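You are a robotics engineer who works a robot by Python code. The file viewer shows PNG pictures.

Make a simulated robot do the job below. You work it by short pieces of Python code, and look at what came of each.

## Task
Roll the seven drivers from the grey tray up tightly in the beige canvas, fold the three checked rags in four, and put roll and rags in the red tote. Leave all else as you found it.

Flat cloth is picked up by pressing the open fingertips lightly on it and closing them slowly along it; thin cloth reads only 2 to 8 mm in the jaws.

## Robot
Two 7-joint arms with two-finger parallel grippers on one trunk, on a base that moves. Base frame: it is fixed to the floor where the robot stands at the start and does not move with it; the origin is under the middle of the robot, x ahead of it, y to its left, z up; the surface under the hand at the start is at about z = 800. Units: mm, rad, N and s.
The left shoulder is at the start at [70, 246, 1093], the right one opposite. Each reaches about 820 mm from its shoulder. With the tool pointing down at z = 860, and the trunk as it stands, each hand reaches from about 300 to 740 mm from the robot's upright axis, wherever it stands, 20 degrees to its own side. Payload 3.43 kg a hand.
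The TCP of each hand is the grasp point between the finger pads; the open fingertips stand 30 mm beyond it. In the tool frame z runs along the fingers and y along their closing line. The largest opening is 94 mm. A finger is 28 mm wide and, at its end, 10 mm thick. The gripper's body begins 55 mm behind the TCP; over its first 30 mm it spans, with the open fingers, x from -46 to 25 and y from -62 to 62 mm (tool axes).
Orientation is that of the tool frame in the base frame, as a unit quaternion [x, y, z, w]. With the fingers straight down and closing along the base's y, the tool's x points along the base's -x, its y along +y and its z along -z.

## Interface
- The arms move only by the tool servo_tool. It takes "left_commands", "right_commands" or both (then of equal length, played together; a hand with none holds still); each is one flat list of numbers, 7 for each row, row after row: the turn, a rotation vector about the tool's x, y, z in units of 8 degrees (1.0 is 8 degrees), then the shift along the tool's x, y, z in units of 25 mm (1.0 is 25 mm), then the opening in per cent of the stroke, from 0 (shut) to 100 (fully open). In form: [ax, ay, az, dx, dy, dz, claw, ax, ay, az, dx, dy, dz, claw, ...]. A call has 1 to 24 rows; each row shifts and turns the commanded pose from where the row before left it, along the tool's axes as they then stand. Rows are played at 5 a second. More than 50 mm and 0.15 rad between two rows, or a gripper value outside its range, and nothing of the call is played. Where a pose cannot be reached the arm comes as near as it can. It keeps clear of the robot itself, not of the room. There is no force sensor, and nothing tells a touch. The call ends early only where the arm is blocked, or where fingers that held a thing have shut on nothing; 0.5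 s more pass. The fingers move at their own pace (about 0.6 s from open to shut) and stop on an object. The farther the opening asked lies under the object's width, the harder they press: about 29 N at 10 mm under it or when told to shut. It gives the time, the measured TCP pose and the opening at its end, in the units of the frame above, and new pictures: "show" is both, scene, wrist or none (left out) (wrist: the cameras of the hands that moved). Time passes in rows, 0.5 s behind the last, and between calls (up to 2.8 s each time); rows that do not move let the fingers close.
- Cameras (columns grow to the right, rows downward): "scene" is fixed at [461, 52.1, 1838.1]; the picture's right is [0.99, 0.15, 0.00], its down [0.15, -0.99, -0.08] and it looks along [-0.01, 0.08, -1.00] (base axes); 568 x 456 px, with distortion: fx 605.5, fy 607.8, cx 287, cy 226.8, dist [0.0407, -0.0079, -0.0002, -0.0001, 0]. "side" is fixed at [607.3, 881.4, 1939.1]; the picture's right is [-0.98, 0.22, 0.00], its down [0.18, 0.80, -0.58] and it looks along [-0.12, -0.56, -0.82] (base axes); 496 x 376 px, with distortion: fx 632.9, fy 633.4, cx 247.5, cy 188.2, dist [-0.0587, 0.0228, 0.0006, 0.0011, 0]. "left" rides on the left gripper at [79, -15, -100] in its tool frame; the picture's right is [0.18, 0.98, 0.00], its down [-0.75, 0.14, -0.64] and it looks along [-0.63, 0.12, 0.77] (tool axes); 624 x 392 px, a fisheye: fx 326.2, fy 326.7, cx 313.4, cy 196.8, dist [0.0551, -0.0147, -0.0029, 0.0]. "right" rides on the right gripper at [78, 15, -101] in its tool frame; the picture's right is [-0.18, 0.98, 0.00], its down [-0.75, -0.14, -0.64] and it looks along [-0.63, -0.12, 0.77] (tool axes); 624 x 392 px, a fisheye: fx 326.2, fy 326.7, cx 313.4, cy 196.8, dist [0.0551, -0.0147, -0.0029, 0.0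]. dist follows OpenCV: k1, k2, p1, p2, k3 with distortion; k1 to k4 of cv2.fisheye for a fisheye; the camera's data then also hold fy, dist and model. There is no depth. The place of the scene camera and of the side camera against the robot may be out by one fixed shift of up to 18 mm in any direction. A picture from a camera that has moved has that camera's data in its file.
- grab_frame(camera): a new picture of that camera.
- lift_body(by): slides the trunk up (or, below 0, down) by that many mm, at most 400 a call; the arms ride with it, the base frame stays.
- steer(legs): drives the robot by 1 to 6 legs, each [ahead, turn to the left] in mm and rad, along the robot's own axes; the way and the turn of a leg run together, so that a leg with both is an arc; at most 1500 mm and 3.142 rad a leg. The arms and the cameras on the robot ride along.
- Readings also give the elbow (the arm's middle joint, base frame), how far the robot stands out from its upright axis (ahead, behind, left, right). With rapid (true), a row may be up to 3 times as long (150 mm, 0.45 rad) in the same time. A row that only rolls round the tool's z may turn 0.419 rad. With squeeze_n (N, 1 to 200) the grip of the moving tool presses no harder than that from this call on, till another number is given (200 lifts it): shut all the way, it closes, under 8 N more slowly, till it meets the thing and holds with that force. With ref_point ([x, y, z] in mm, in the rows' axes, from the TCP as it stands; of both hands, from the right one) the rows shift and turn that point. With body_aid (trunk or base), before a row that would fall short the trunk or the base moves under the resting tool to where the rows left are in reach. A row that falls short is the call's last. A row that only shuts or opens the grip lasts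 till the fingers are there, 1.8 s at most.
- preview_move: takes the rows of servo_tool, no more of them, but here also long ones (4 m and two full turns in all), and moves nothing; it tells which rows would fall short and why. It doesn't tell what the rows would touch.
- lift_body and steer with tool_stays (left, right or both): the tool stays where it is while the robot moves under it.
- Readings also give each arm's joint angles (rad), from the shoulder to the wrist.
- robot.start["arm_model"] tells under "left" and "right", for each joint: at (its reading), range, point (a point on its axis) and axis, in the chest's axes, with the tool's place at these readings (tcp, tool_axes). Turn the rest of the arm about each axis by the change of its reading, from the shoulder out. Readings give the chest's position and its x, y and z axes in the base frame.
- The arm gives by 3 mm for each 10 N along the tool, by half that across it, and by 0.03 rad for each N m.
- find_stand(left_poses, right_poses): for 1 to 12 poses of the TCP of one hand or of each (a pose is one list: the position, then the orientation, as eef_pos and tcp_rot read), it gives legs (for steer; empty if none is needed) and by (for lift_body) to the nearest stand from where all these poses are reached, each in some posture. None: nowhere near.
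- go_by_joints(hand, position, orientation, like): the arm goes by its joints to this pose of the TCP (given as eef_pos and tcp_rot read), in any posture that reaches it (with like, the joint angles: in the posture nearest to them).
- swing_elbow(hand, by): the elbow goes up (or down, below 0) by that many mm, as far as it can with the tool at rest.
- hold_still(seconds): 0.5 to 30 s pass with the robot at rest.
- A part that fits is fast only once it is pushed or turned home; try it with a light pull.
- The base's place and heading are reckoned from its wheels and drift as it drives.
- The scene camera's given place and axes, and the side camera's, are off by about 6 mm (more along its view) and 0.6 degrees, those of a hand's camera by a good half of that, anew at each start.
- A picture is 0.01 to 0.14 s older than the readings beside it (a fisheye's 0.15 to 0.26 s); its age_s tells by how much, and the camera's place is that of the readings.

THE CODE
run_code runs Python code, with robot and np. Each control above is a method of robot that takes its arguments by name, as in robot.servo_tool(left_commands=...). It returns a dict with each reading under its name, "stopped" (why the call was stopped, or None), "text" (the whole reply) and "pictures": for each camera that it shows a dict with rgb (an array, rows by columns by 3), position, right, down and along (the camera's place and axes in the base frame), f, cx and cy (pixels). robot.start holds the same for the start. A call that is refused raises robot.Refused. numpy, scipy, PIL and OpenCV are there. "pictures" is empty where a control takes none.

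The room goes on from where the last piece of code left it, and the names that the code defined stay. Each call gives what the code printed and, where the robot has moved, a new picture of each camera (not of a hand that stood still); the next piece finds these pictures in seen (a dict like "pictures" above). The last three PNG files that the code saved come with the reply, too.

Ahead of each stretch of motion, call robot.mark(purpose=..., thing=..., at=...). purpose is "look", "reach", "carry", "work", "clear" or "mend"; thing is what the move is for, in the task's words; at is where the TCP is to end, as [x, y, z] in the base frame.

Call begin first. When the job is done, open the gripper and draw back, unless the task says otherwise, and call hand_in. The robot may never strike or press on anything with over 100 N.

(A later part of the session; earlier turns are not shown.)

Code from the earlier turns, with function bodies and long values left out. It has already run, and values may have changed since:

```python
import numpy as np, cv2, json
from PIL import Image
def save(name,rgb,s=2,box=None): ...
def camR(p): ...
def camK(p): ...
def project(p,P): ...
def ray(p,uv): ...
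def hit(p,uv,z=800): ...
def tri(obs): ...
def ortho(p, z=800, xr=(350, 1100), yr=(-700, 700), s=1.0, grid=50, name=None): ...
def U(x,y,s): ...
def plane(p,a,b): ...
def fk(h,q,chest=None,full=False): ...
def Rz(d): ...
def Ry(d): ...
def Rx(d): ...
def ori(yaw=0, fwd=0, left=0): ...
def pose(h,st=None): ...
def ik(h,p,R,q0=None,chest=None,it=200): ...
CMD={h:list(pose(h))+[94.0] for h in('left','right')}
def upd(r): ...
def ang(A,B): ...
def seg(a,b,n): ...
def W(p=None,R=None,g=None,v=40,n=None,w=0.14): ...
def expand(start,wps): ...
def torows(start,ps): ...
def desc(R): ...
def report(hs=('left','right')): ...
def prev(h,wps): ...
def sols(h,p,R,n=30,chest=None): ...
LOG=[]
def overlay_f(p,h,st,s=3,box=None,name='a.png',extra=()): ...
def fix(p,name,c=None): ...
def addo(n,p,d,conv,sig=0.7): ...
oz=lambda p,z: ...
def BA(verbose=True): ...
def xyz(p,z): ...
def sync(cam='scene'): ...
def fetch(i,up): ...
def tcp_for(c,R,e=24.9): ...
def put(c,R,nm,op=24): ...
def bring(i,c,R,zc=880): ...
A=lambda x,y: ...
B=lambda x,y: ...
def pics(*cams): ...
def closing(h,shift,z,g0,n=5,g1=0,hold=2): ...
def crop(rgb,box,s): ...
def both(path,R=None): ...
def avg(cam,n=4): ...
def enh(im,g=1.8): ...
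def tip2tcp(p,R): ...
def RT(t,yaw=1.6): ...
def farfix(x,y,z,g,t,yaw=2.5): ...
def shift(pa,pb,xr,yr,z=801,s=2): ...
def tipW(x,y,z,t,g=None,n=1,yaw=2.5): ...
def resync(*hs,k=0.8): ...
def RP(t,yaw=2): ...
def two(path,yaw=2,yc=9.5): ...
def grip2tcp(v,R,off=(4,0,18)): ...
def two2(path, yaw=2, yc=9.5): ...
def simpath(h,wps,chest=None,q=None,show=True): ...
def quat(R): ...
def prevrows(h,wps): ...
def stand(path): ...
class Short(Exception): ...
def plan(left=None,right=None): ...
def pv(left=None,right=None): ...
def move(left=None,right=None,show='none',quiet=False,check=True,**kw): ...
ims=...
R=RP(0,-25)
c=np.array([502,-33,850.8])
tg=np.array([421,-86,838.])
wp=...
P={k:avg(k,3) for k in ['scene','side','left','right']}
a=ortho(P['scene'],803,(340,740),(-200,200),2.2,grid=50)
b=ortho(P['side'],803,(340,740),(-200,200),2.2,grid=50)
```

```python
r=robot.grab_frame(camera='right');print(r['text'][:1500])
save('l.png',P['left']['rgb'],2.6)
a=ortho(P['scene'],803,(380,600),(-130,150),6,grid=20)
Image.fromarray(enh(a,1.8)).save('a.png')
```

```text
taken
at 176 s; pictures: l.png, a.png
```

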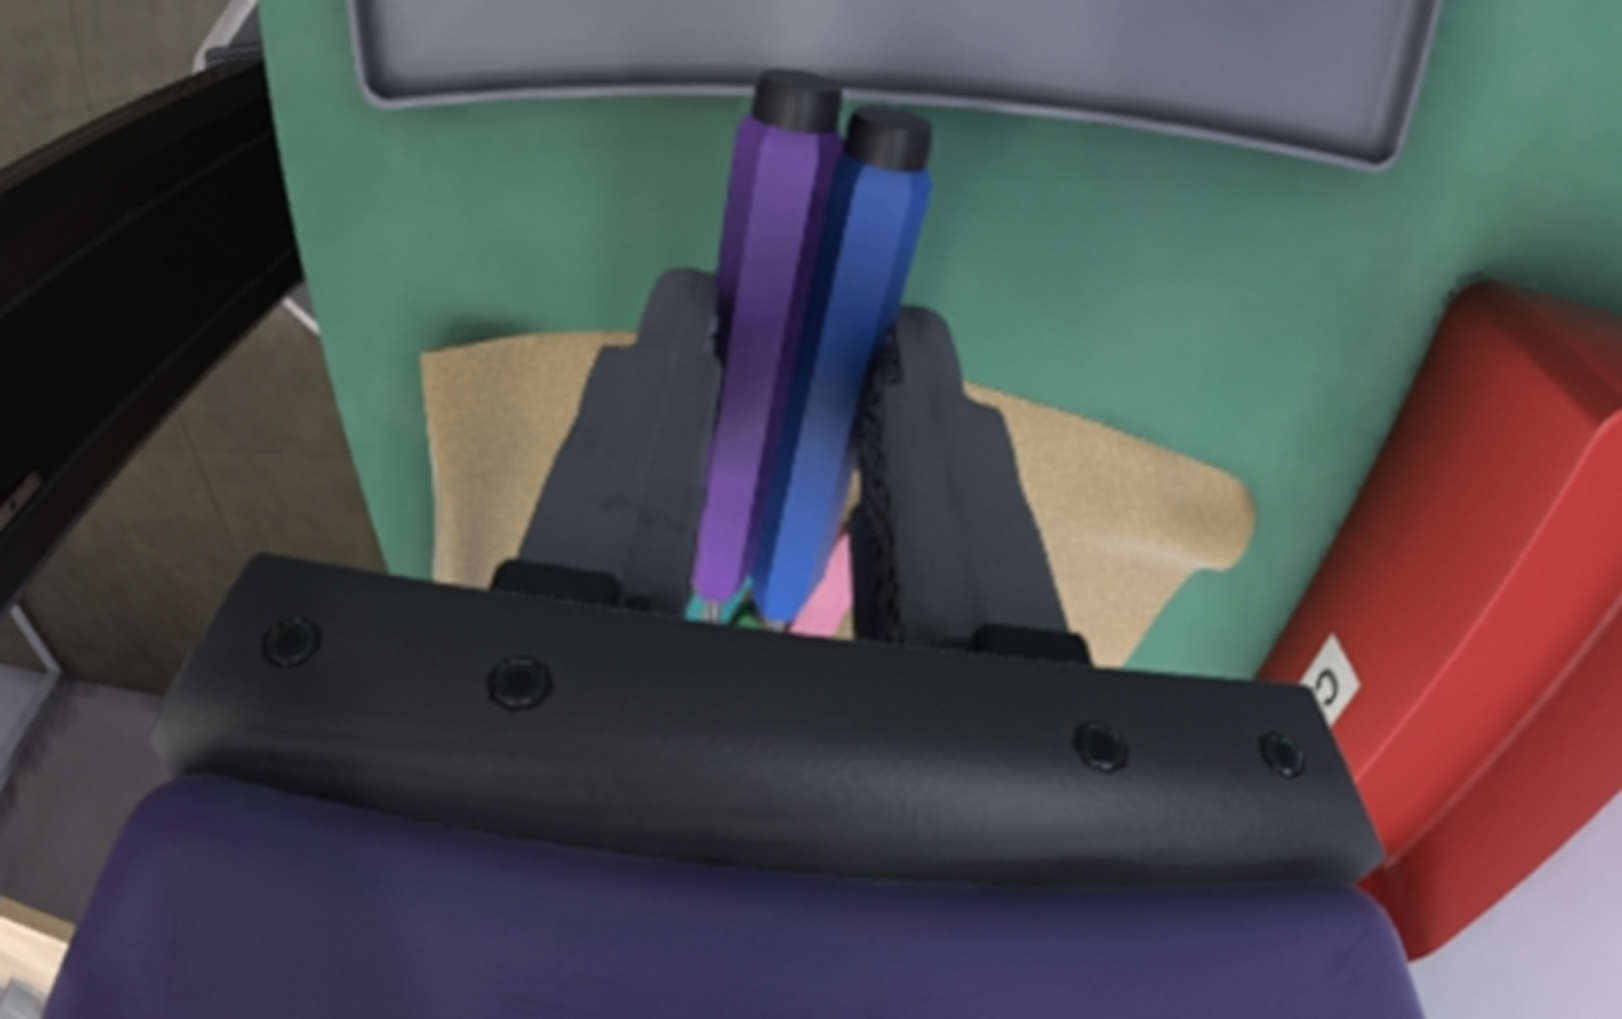

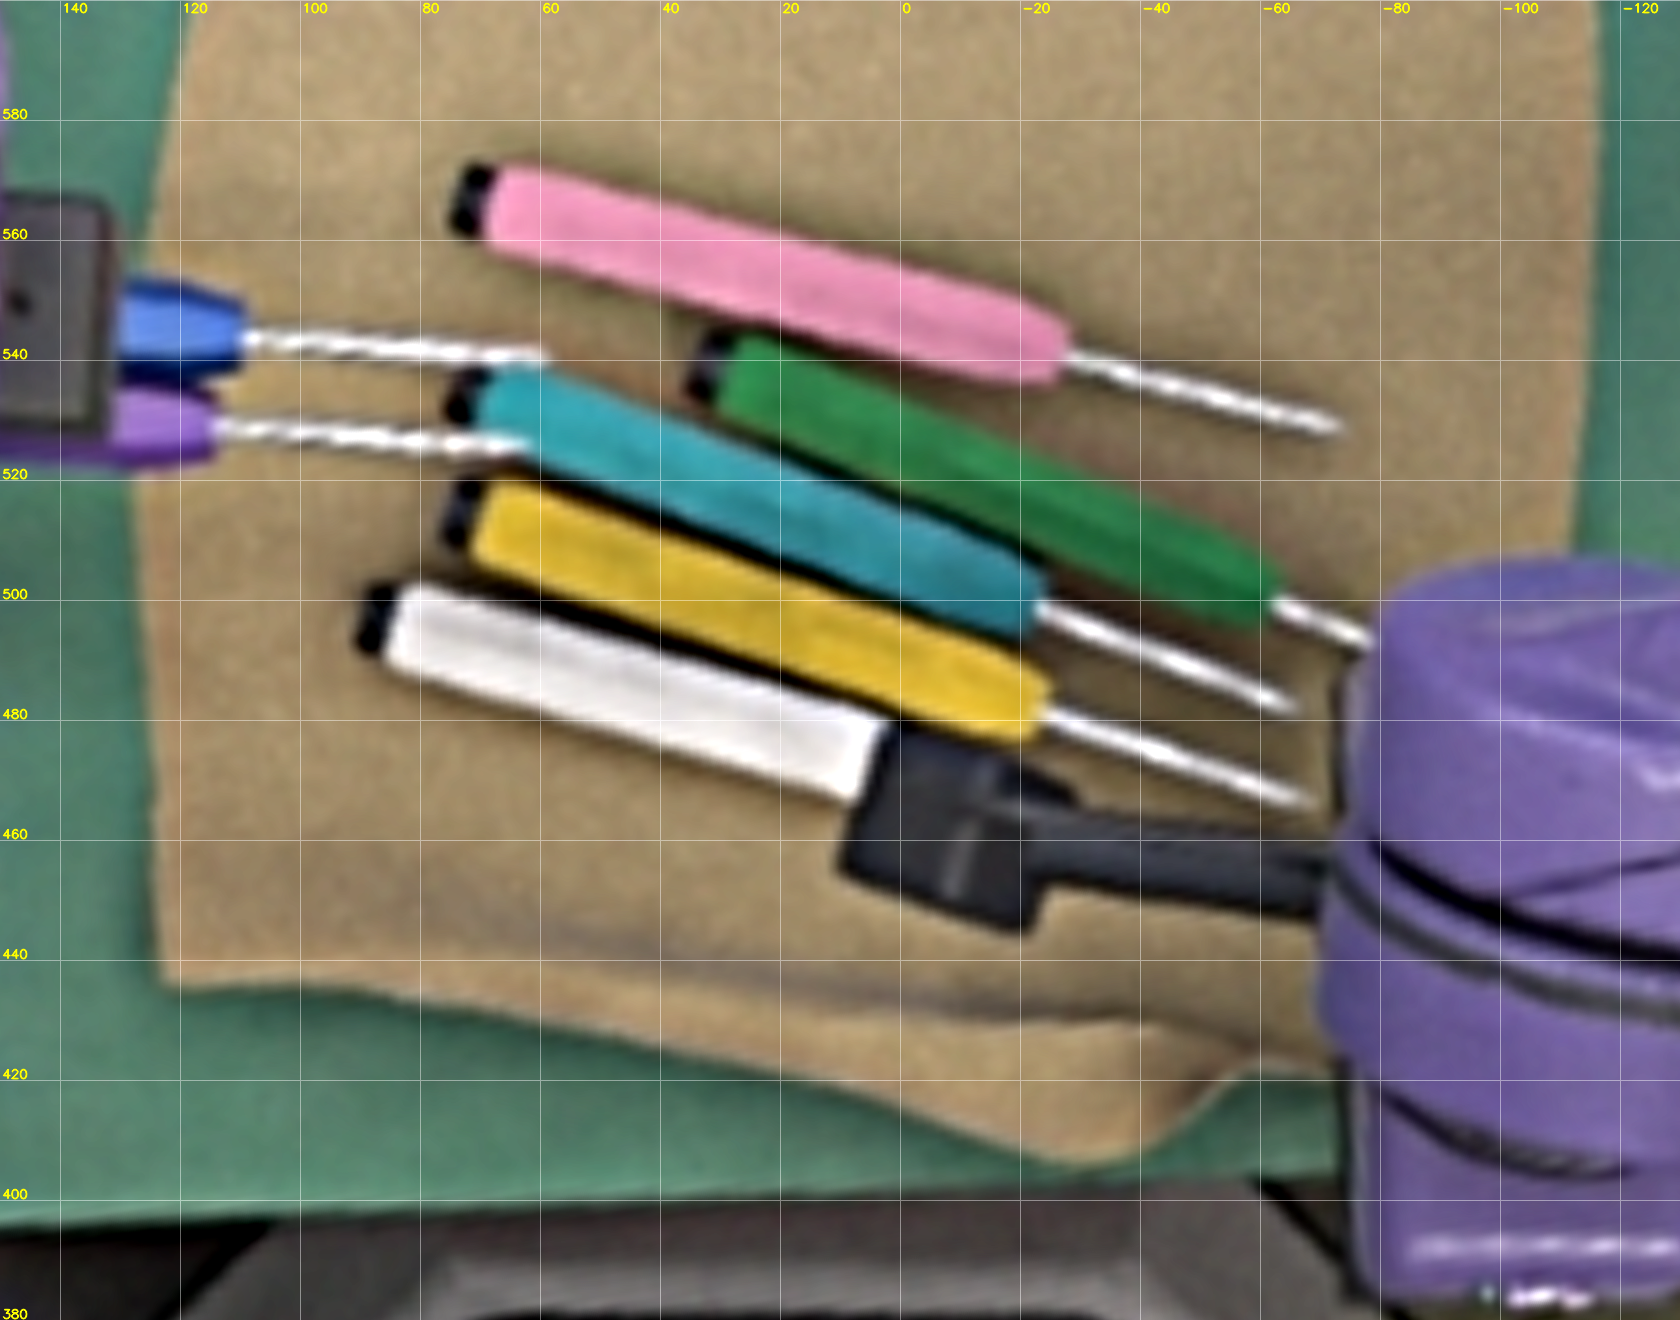

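```python
q=r['pictures']['right']
p0,R0=pose('right')
print(r.keys())
print(q['position'], p0+R0@np.array([78,15,-101]), CMD['right'][0]+CMD['right'][1]@np.array([78,15,-101]))
print(LOG[-1])
```

```text
dict_keys(['stopped', 'text', 'taken', 'pictures'])
[458.2  -5.8 937.4] [459.68797123  -5.68620362 937.17556263] [458.52002757  -8.         934.40509298]
t: 170.3
left_eef_pos: [535.0, 165.5, 904.7]
left_tcp_rot: [0.732, 0.681, 0.003, 0.0]
left_finger_gap: 27.0
left_joint angles: [2.061, 0.642, 0.67, 2.143, -1.253, -1.031, -0.059]
left_elbow: [437.0, 405.0, 1307.0]
right_eef_pos: [428.5, -84.0, 840.2]
right_tcp_rot: [0.704, 0.705, -0.059, -0.057]
right_finger_gap: 2.2
right_joint angles: [1.89, 0.262, 0.672, 2.159, 1.403, 0.82, -0.131]
right_elbow: [489.0, -303.0, 1281.0]
right joints allow a turn about the tool's z of: [4.887, -2.793]
trunk travel left (down, up): [-793.0, 47.0]
robot x, y, heading: [141.6, -0.8, 0.004]
stands out: [440.0, 270.0, 480.0, 370.0]
chest position: [142.1, 0.8, 1213.5]
chest axes: [[1.0, 0.0003, -0.0002], [-0.0003, 1.0, -0.0007], [0.0002, 0.0007, 1.0]]
at 176 s; pictures: none, as the robot has not moved
```

```python
a=ortho(P['right'],809,(430,570),(-125,-10),7,grid=10)
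b=ortho(P['scene'],809,(430,570),(-125,-10),7,grid=10)
Image.fromarray(np.hstack([a,b])).save('a.png')
```

```text
at 176 s; pictures: a.png
```

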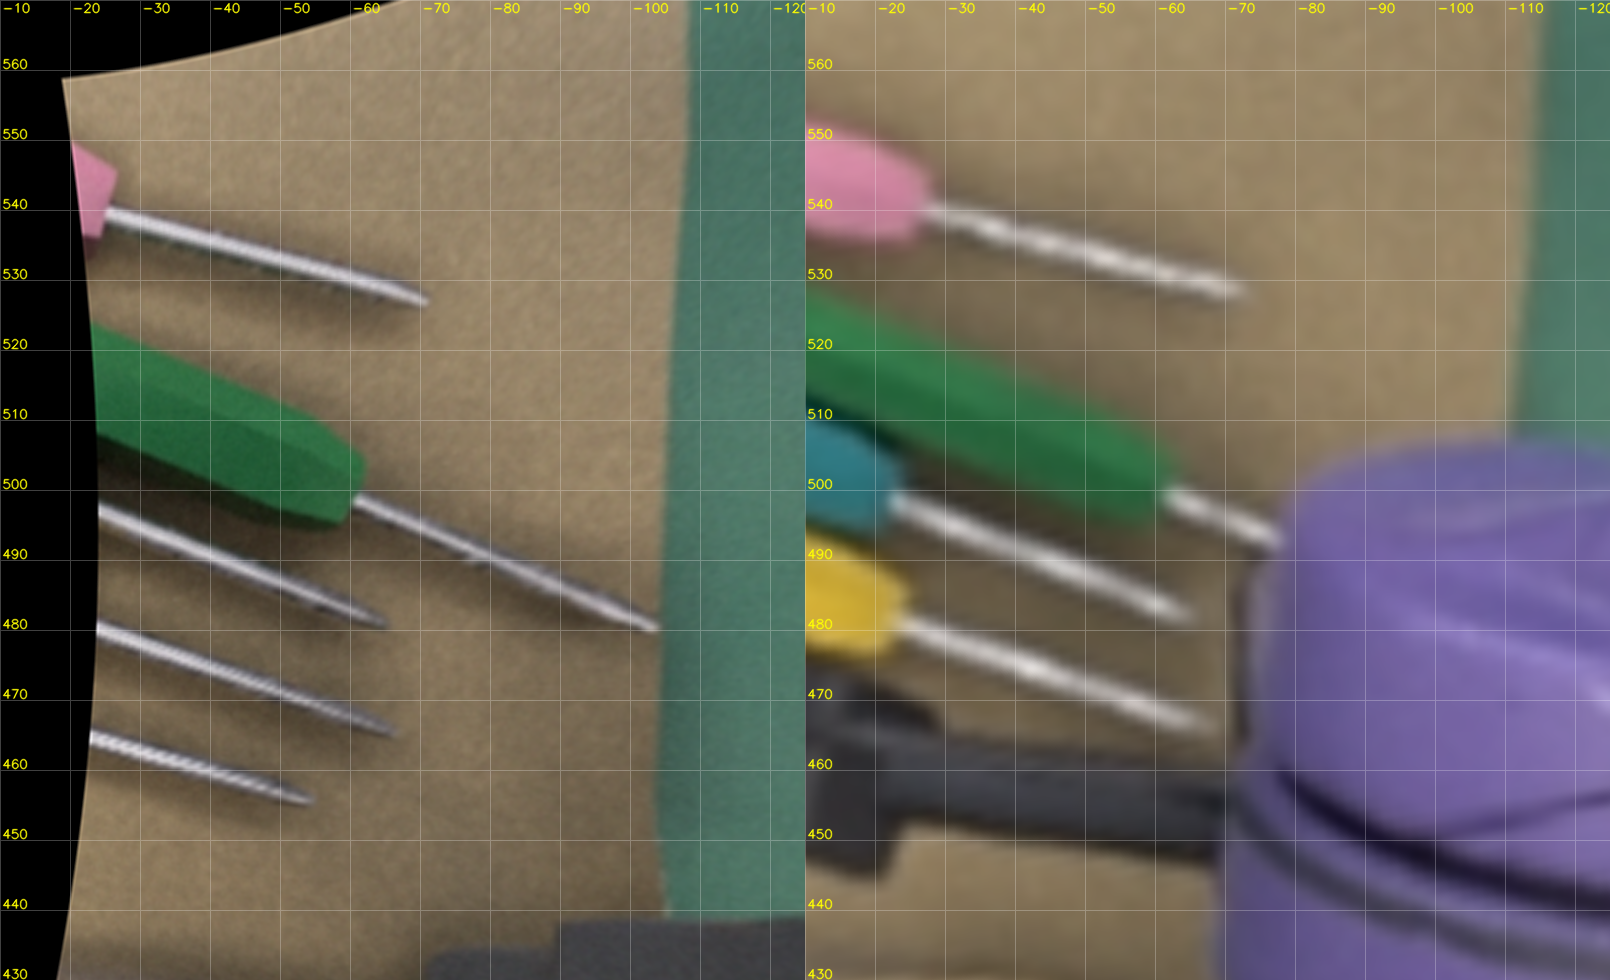

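```python
Rg=RT(0,-23.1)
g=np.array([488.3,-86.6,834.3])
robot.mark(purpose='mend',thing='green driver, dragged out of the pile',at=g.tolist())
p=CMD['right'][0]
r=move(right=[W(p+[0,0,2],g=16,n=2),W(p+[3,0,24],n=2),W([470,-88,868],Rz(0)@RT(-3,-17),n=2),W(g+[0,0,16],Rg,n=2),W(g,n=3),W(g=0,n=3),W(n=1)],show='none')
P={k:avg(k,3) for k in ['right']}
save('r.png',P['right']['rgb'],2.6)
```

```text
rows 16 t 180.9
right pos [488.7 -86.3 834.7] err [0.4 0.3 0.4] angerr 0.007 gap 2.6 q [1.89, 0.264, 0.663, 2.073, 1.239, 0.831, 0.337] elbow [489.0, -304.0, 1280.0]
at 182 s; pictures: scene, right, side, r.png
```

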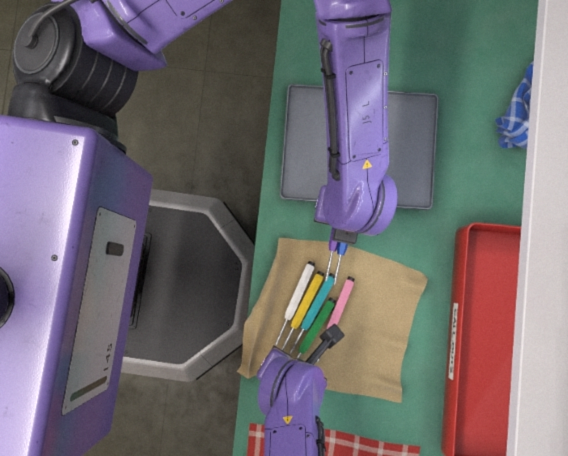

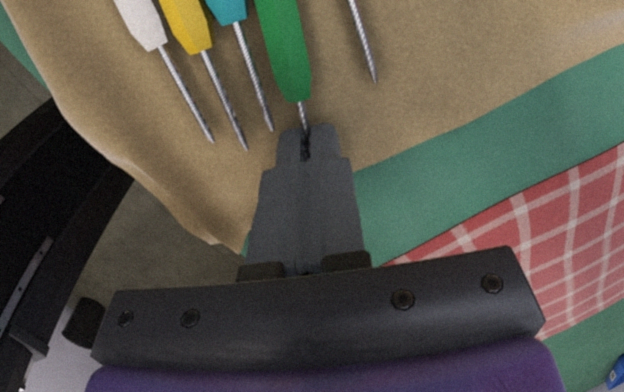

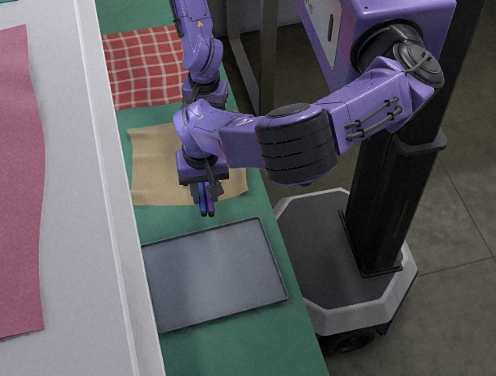

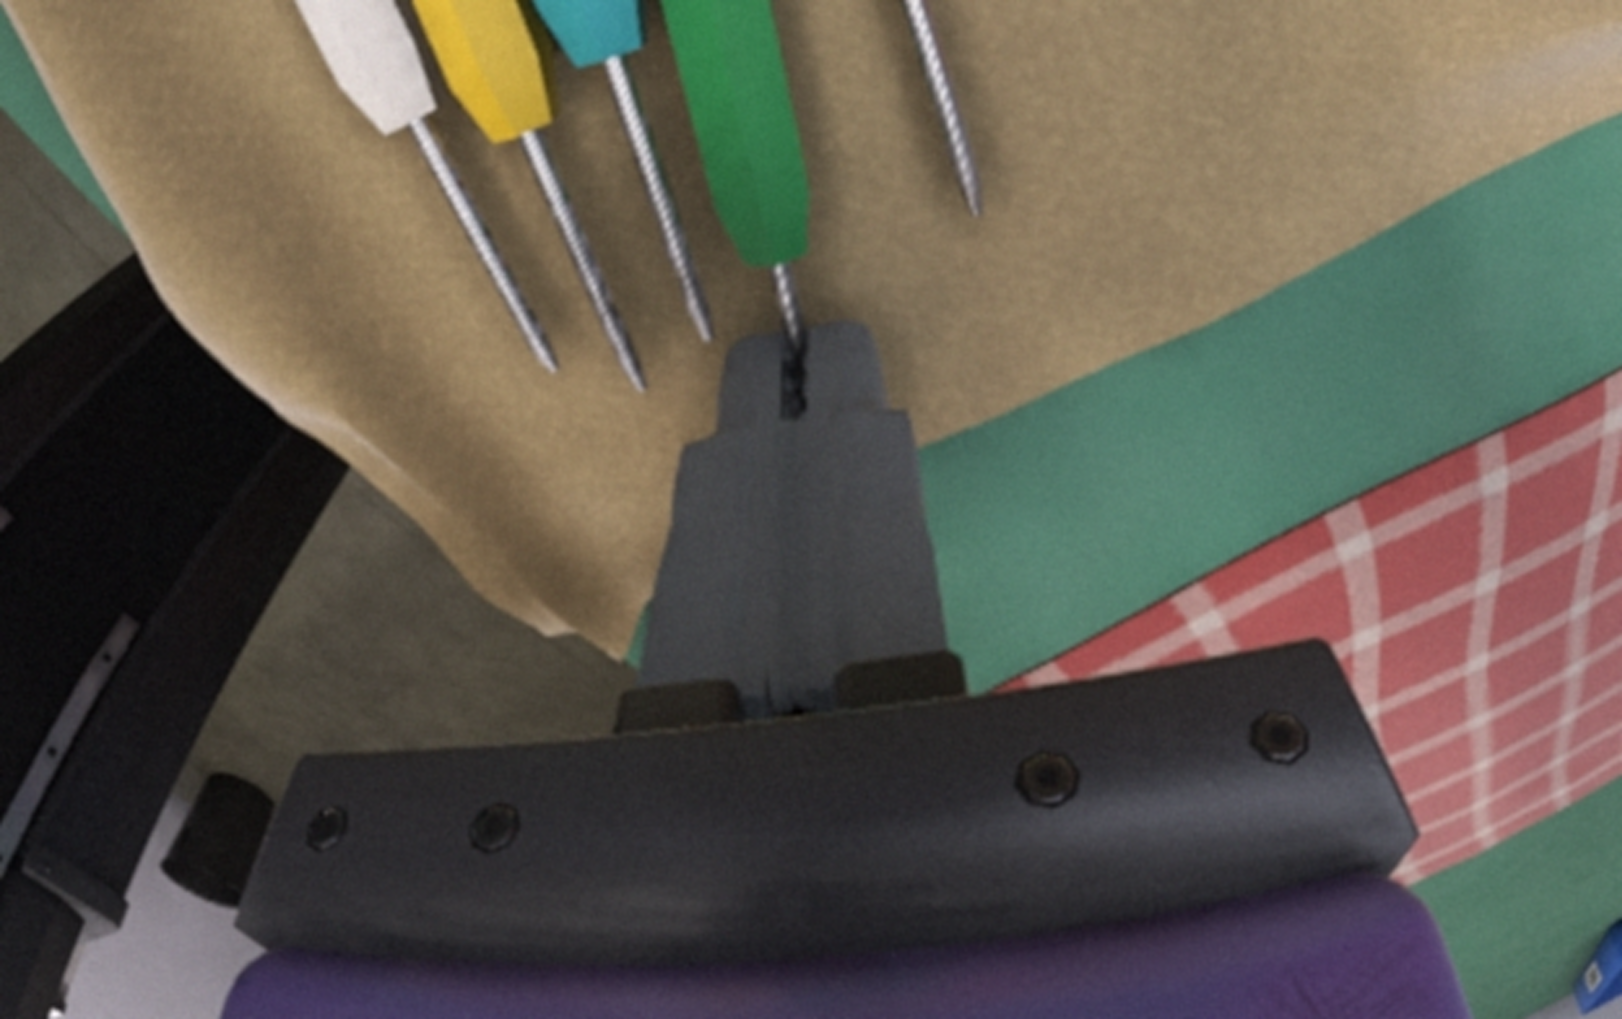

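```python
pl=np.array([501.3,35,851.]);Rl=RT(0,-17.5)
robot.mark(purpose='mend',thing='drivers on the canvas, restacked',at=pl.tolist())
r=move(right=[W(g+[0,0,14],n=2),W(g+[10,-20,42],n=2),W([555,-205,900],RT(0,-3),n=5),W(n=3)],
       left=[W(n=3),W(pl+[4,12,22],Rl,n=6),W(pl,n=3)],show='none')
P={k:avg(k,3) for k in ['scene','side','left','right']}
a=ortho(P['scene'],803,(340,740),(-200,200),2.2,grid=50)
b=ortho(P['side'],803,(340,740),(-200,200),2.2,grid=50)
Image.fromarray(np.hstack([a,b])).save('a.png')
save('l.png',P['left']['rgb'],2.2);save('r.png',P['right']['rgb'],2.2)
```

```text
rows 12 t 185.6
left pos [501.2  34.9 851.7] err [-0.1 -0.1  0.7] angerr 0.003 gap 27.0 q [1.833, 0.208, 0.817, 1.972, -1.33, -0.972, 0.052] elbow [495.0, 285.0, 1267.0]
right pos [ 554.7 -205.9  900.2] err [-0.3 -0.9  0.2] angerr 0.007 gap 2.6 q [2.187, 0.614, 0.478, 2.096, 1.513, 0.871, -0.614] elbow [427.0, -402.0, 1331.0]
at 189 s; pictures: scene, right, left, side, a.png, l.png, r.png
```

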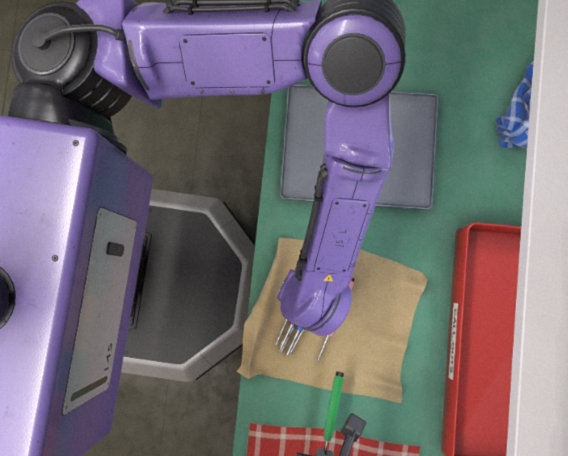

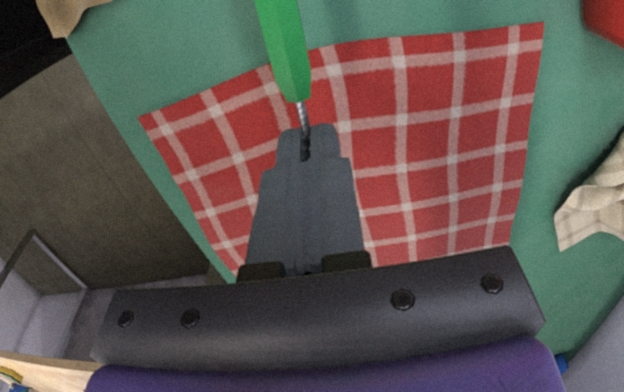

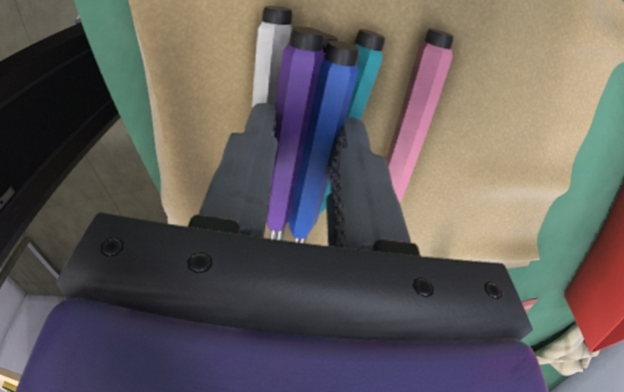

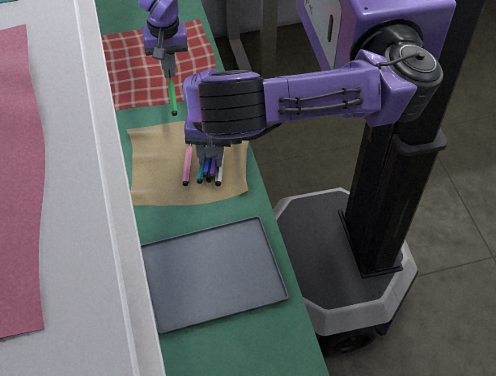

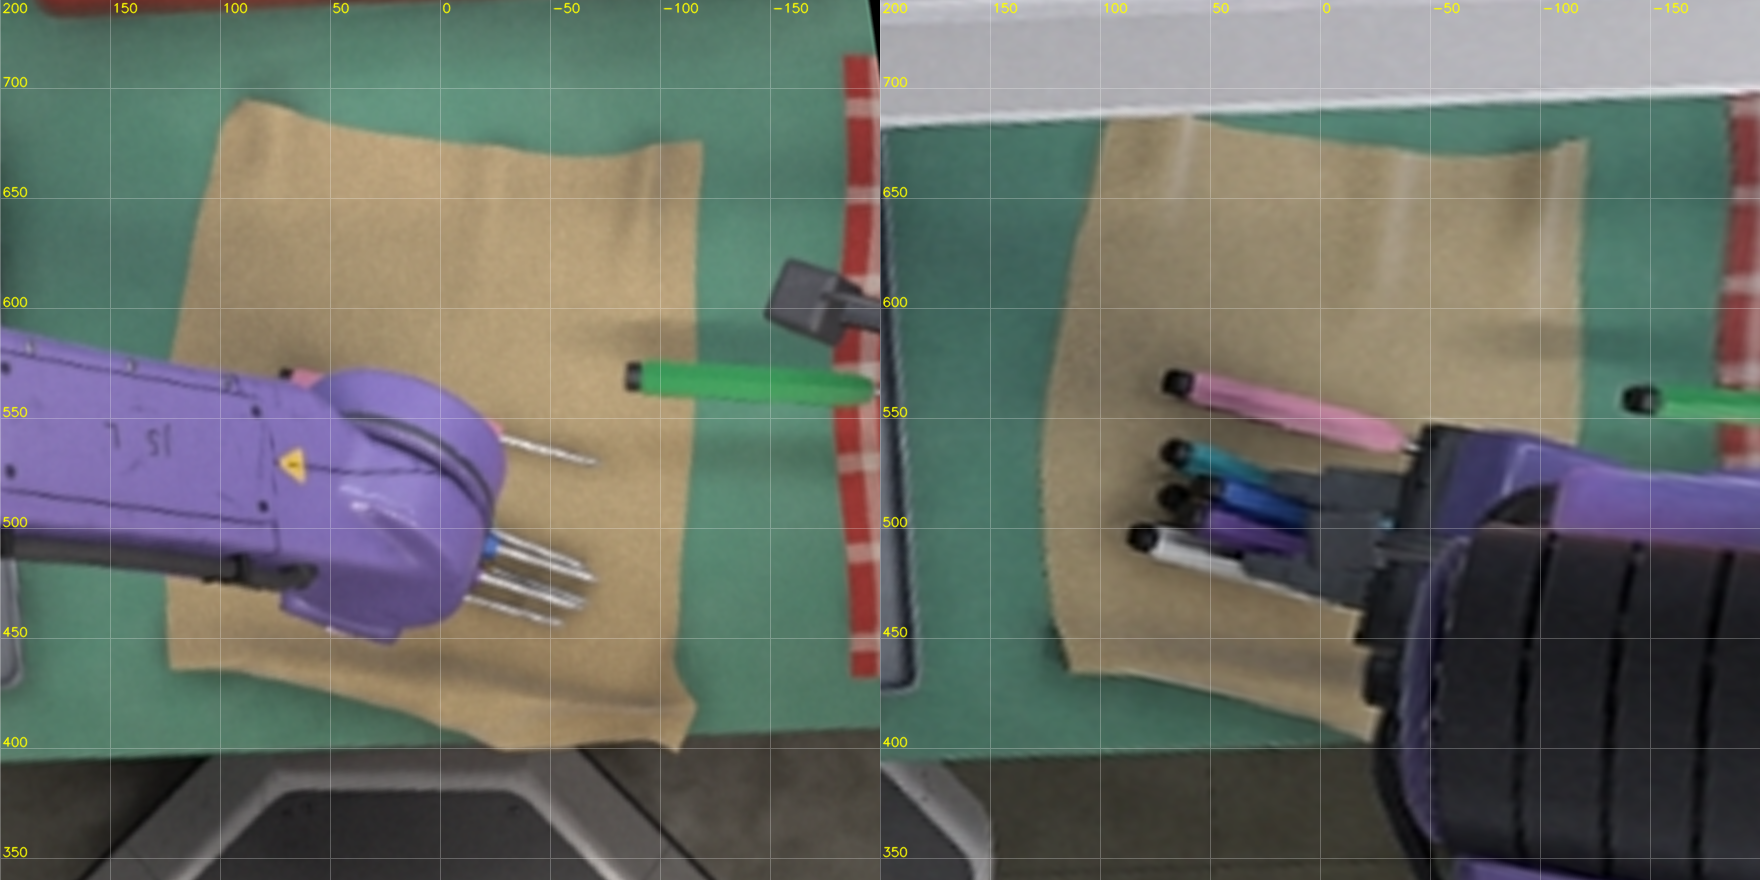

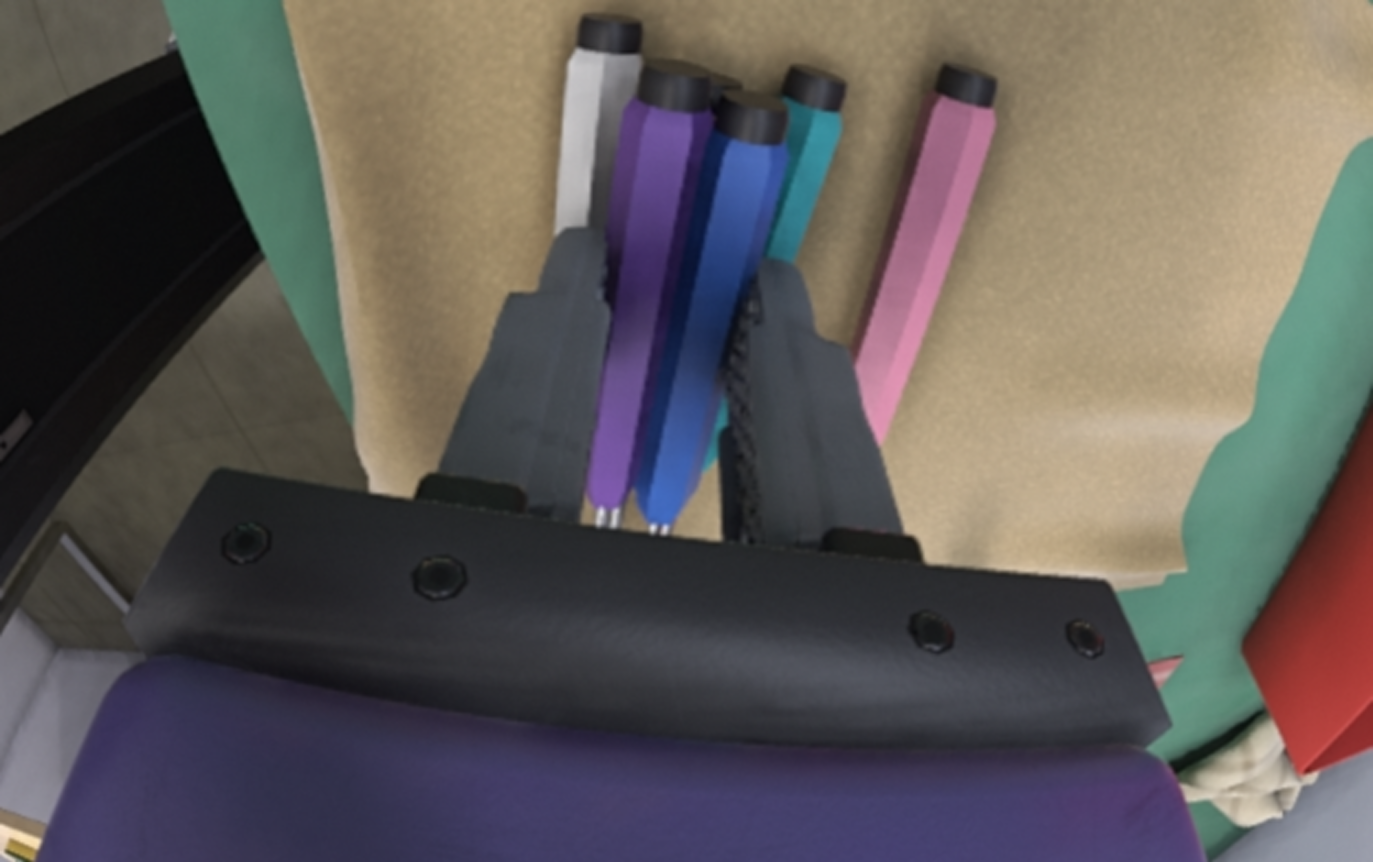

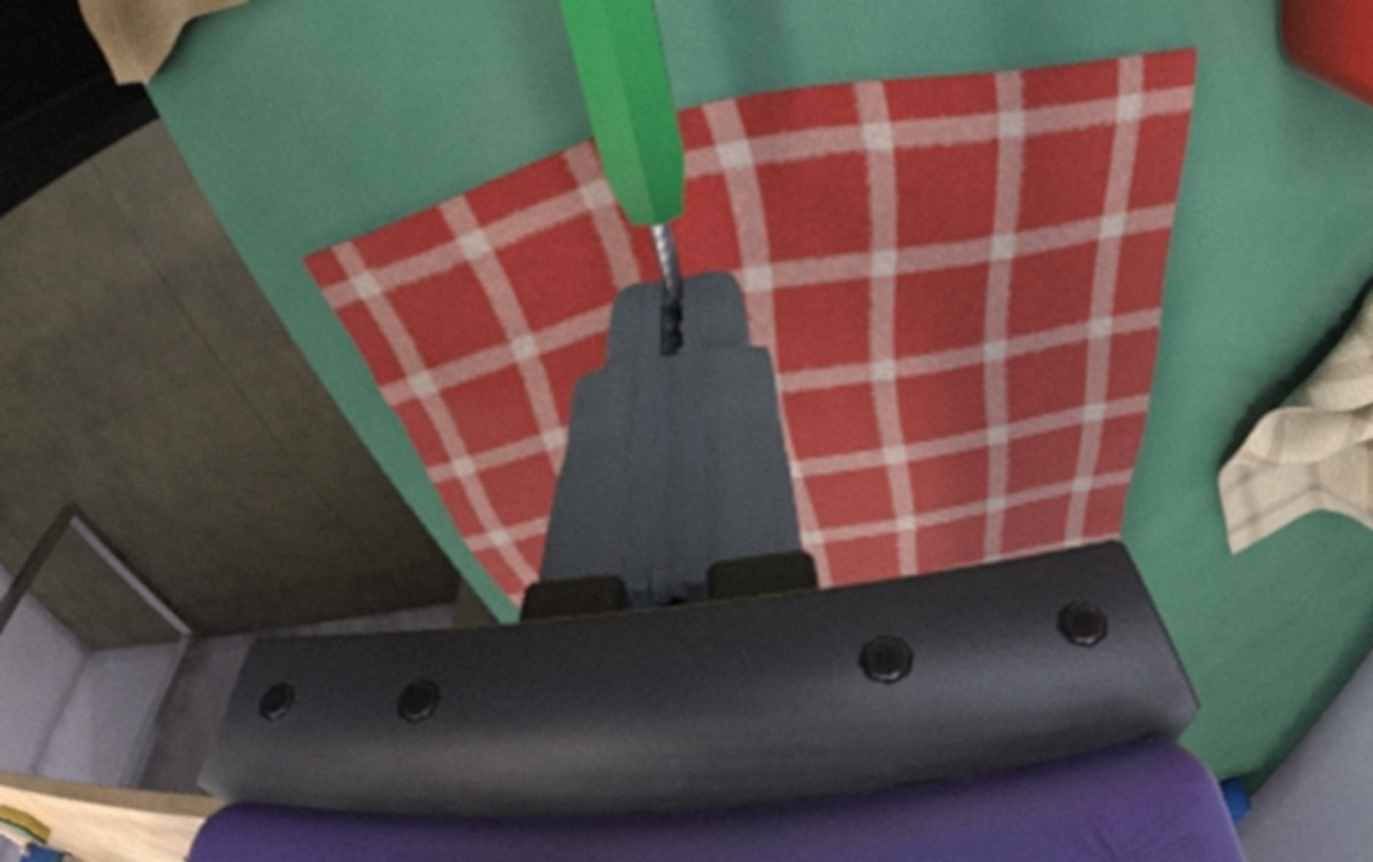

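```python
report()
a=ortho(P['left'],809,(450,590),(-50,110),7,grid=10)
Image.fromarray(a).save('a.png')
```

```text
left pos [501.2  34.9 851.7] err [-0.1 -0.1  0.7] angerr 0.003 gap 27.0 q [1.833, 0.208, 0.817, 1.972, -1.33, -0.972, 0.052] elbow [495.0, 285.0, 1267.0]
right pos [ 554.7 -205.9  900.2] err [-0.3 -0.9  0.2] angerr 0.007 gap 2.6 q [2.187, 0.614, 0.478, 2.096, 1.513, 0.871, -0.614] elbow [427.0, -402.0, 1331.0]
at 189 s; pictures: a.png
```

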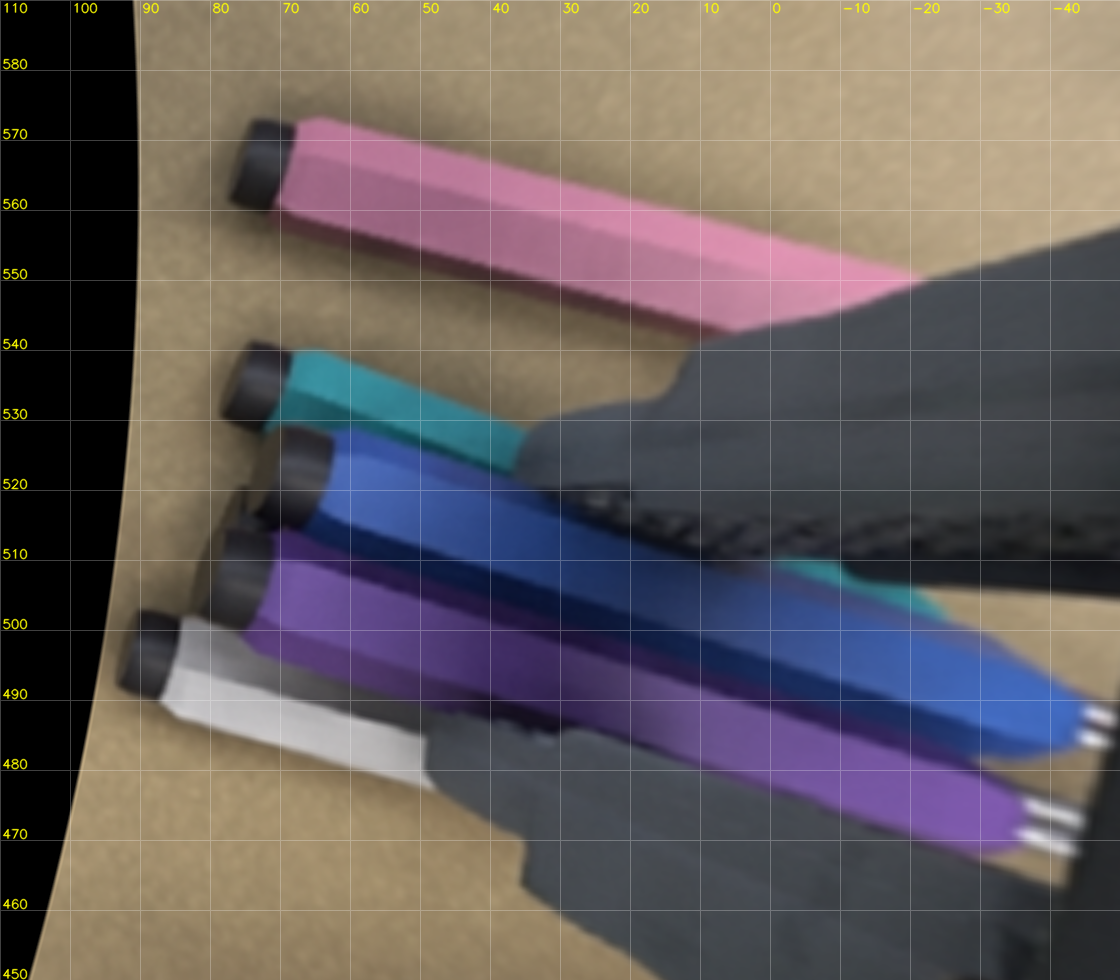

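```python
Rs=RT(0,-14.5)
s0=np.array([517.7,27,853.])
robot.mark(purpose='mend',thing='drivers on the canvas, restacked',at=[517.7,27,834])
r=move(left=[W(g=33,n=2),W(pl+[2,-1,1.5],g=45,n=1),W(s0,Rs,94,n=3)],show='none')
P={k:avg(k,3) for k in ['left']}
save('l.png',P['left']['rgb'],2.2)
a=ortho(P['left'],809,(450,590),(-50,100),6,grid=10)
Image.fromarray(a).save('a.png')
```

```text
rows 6 t 192.2
left pos [517.6  27.  852.8] err [-0.1  0.  -0.2] angerr 0.002 gap 94.1 q [1.826, 0.185, 0.829, 1.904, -1.271, -0.983, 0.045] elbow [496.0, 278.0, 1265.0]
at 192 s; pictures: scene, left, side, l.png, a.png
```

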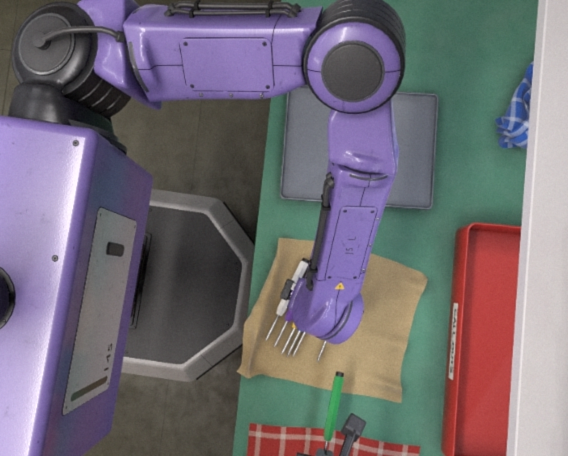

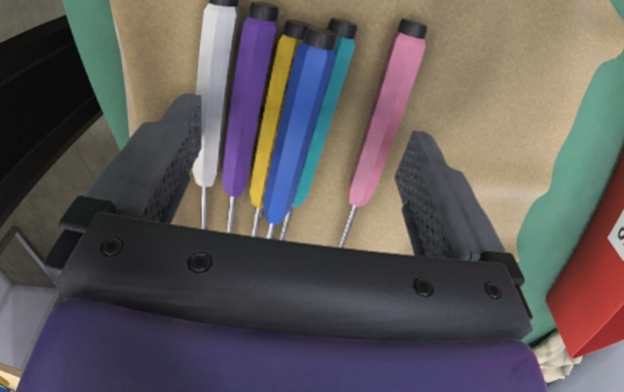

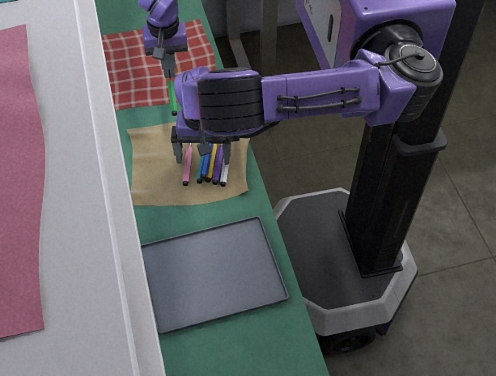

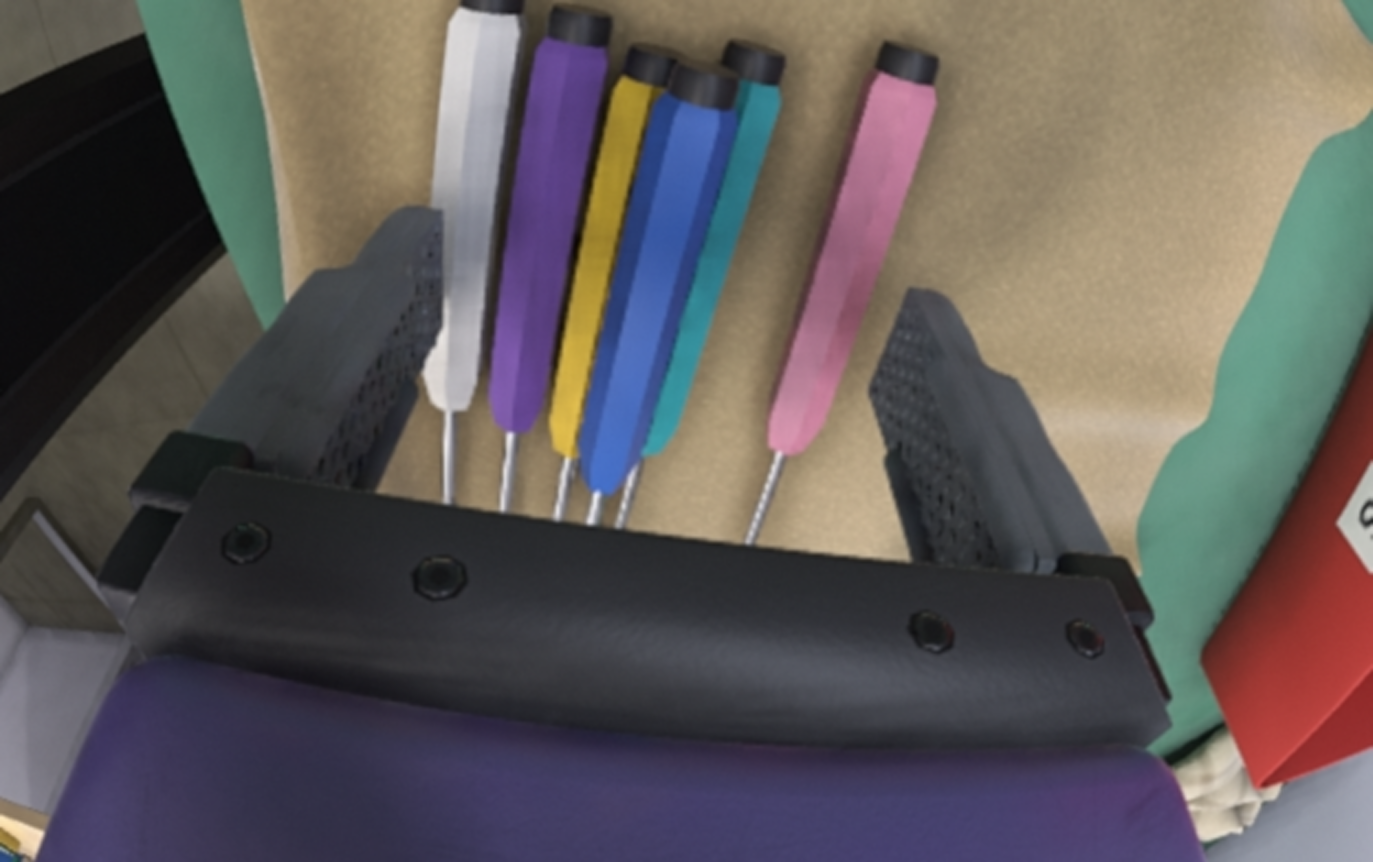

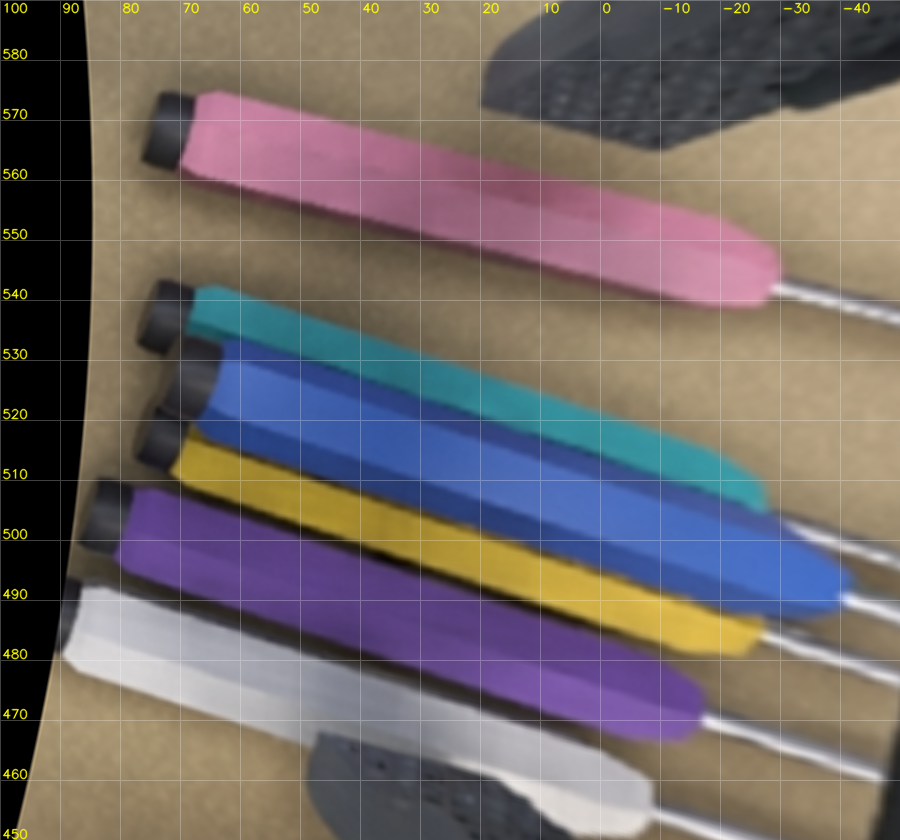

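```python
Rs=RT(0,-16.5)
s1=np.array([494.4,27,834.3])
robot.mark(purpose='mend',thing='drivers on the canvas, restacked',at=s1.tolist())
r=move(left=[W(s1+[0,0,18],Rs,76,n=3),W(s1,n=3),W(g=69,n=1),W(g=65,n=1),W(g=61,n=1),W(g=57,n=1),W(n=1)],show='none')
P={k:avg(k,3) for k in ['left']}
save('l.png',P['left']['rgb'],2.2)
```

```text
rows 11 t 195.0
left pos [494.8  27.2 834.5] err [0.4 0.2 0.2] angerr 0.003 gap 57.4 q [1.792, 0.155, 0.801, 1.937, -1.363, -0.948, 0.101] elbow [498.0, 270.0, 1256.0]
at 195 s; pictures: scene, left, side, l.png
```

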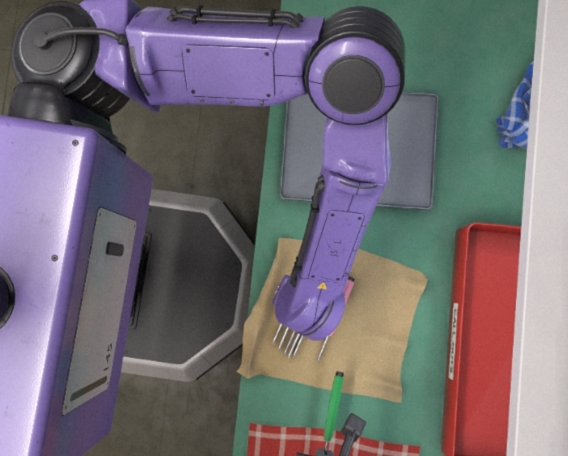

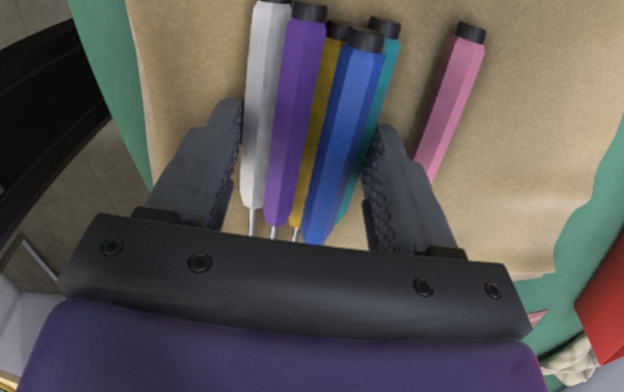

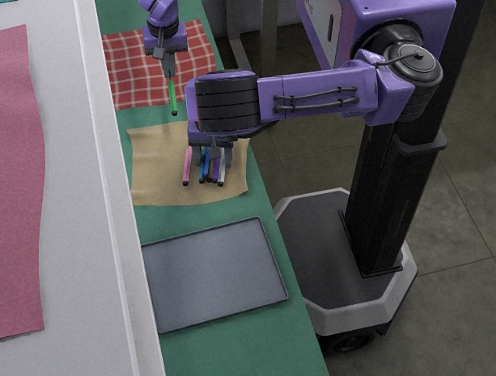

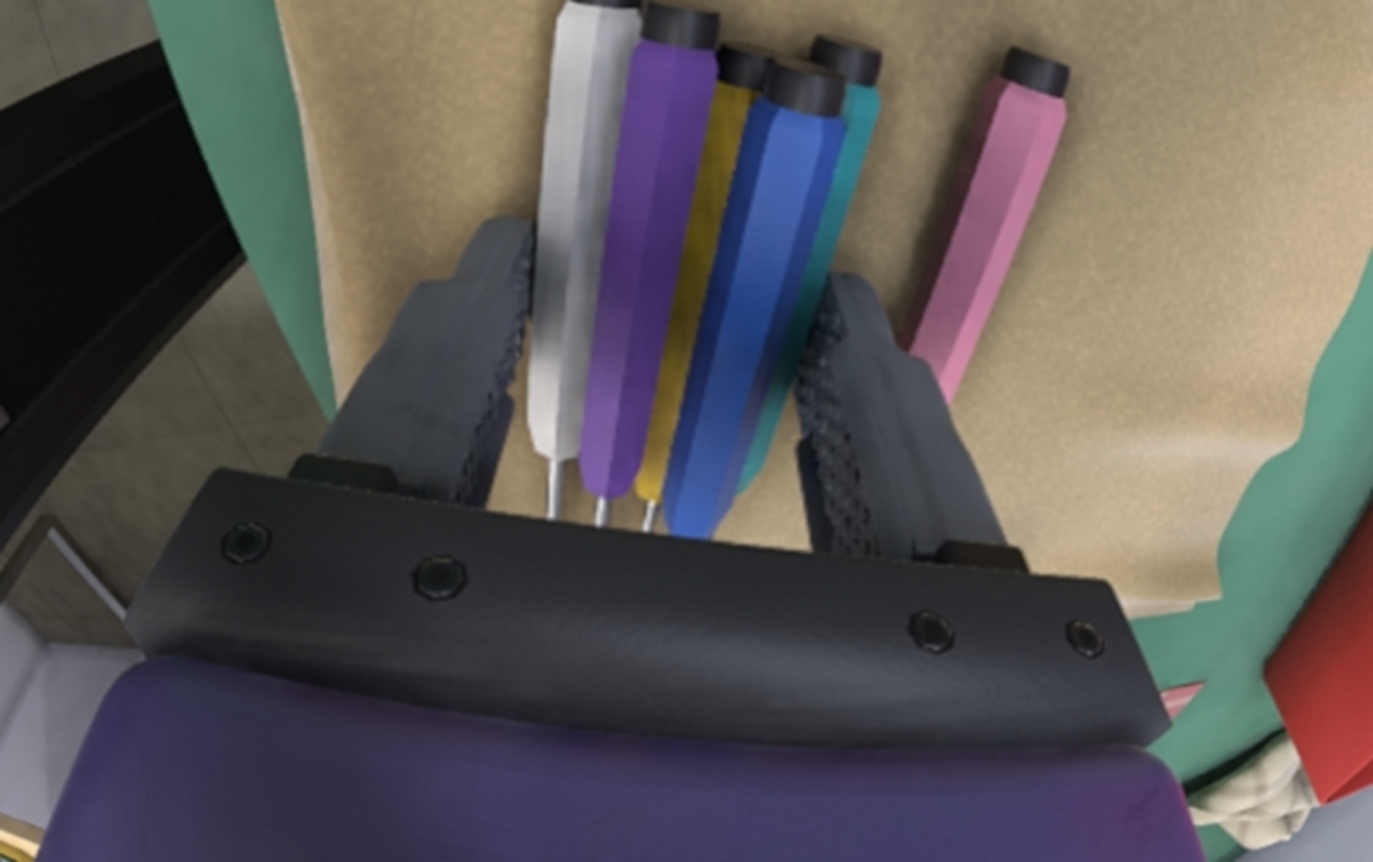

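```python
Rs=RT(0,-3)
s2=np.array([551,25,834.5])
robot.mark(purpose='mend',thing='drivers on the canvas, squared to its edge',at=s2.tolist())
r=move(left=[W(s1+[16,-2,0.2],RT(0,-11),n=3),W(s2,Rs,n=5)],show='none')
P={k:avg(k,3) for k in ['scene','side','left']}
a=ortho(P['scene'],803,(340,740),(-200,200),2.2,grid=50)
b=ortho(P['side'],803,(340,740),(-200,200),2.2,grid=50)
Image.fromarray(np.hstack([a,b])).save('a.png')
save('l.png',P['left']['rgb'],2.2)
```

```text
rows 8 t 197.2
left pos [550.6  25.1 834.8] err [-0.4  0.1  0.3] angerr 0.006 gap 57.3 q [1.758, 0.157, 0.819, 1.747, -1.22, -0.977, 0.122] elbow [500.0, 270.0, 1248.0]
at 198 s; pictures: scene, left, side, a.png, l.png
```

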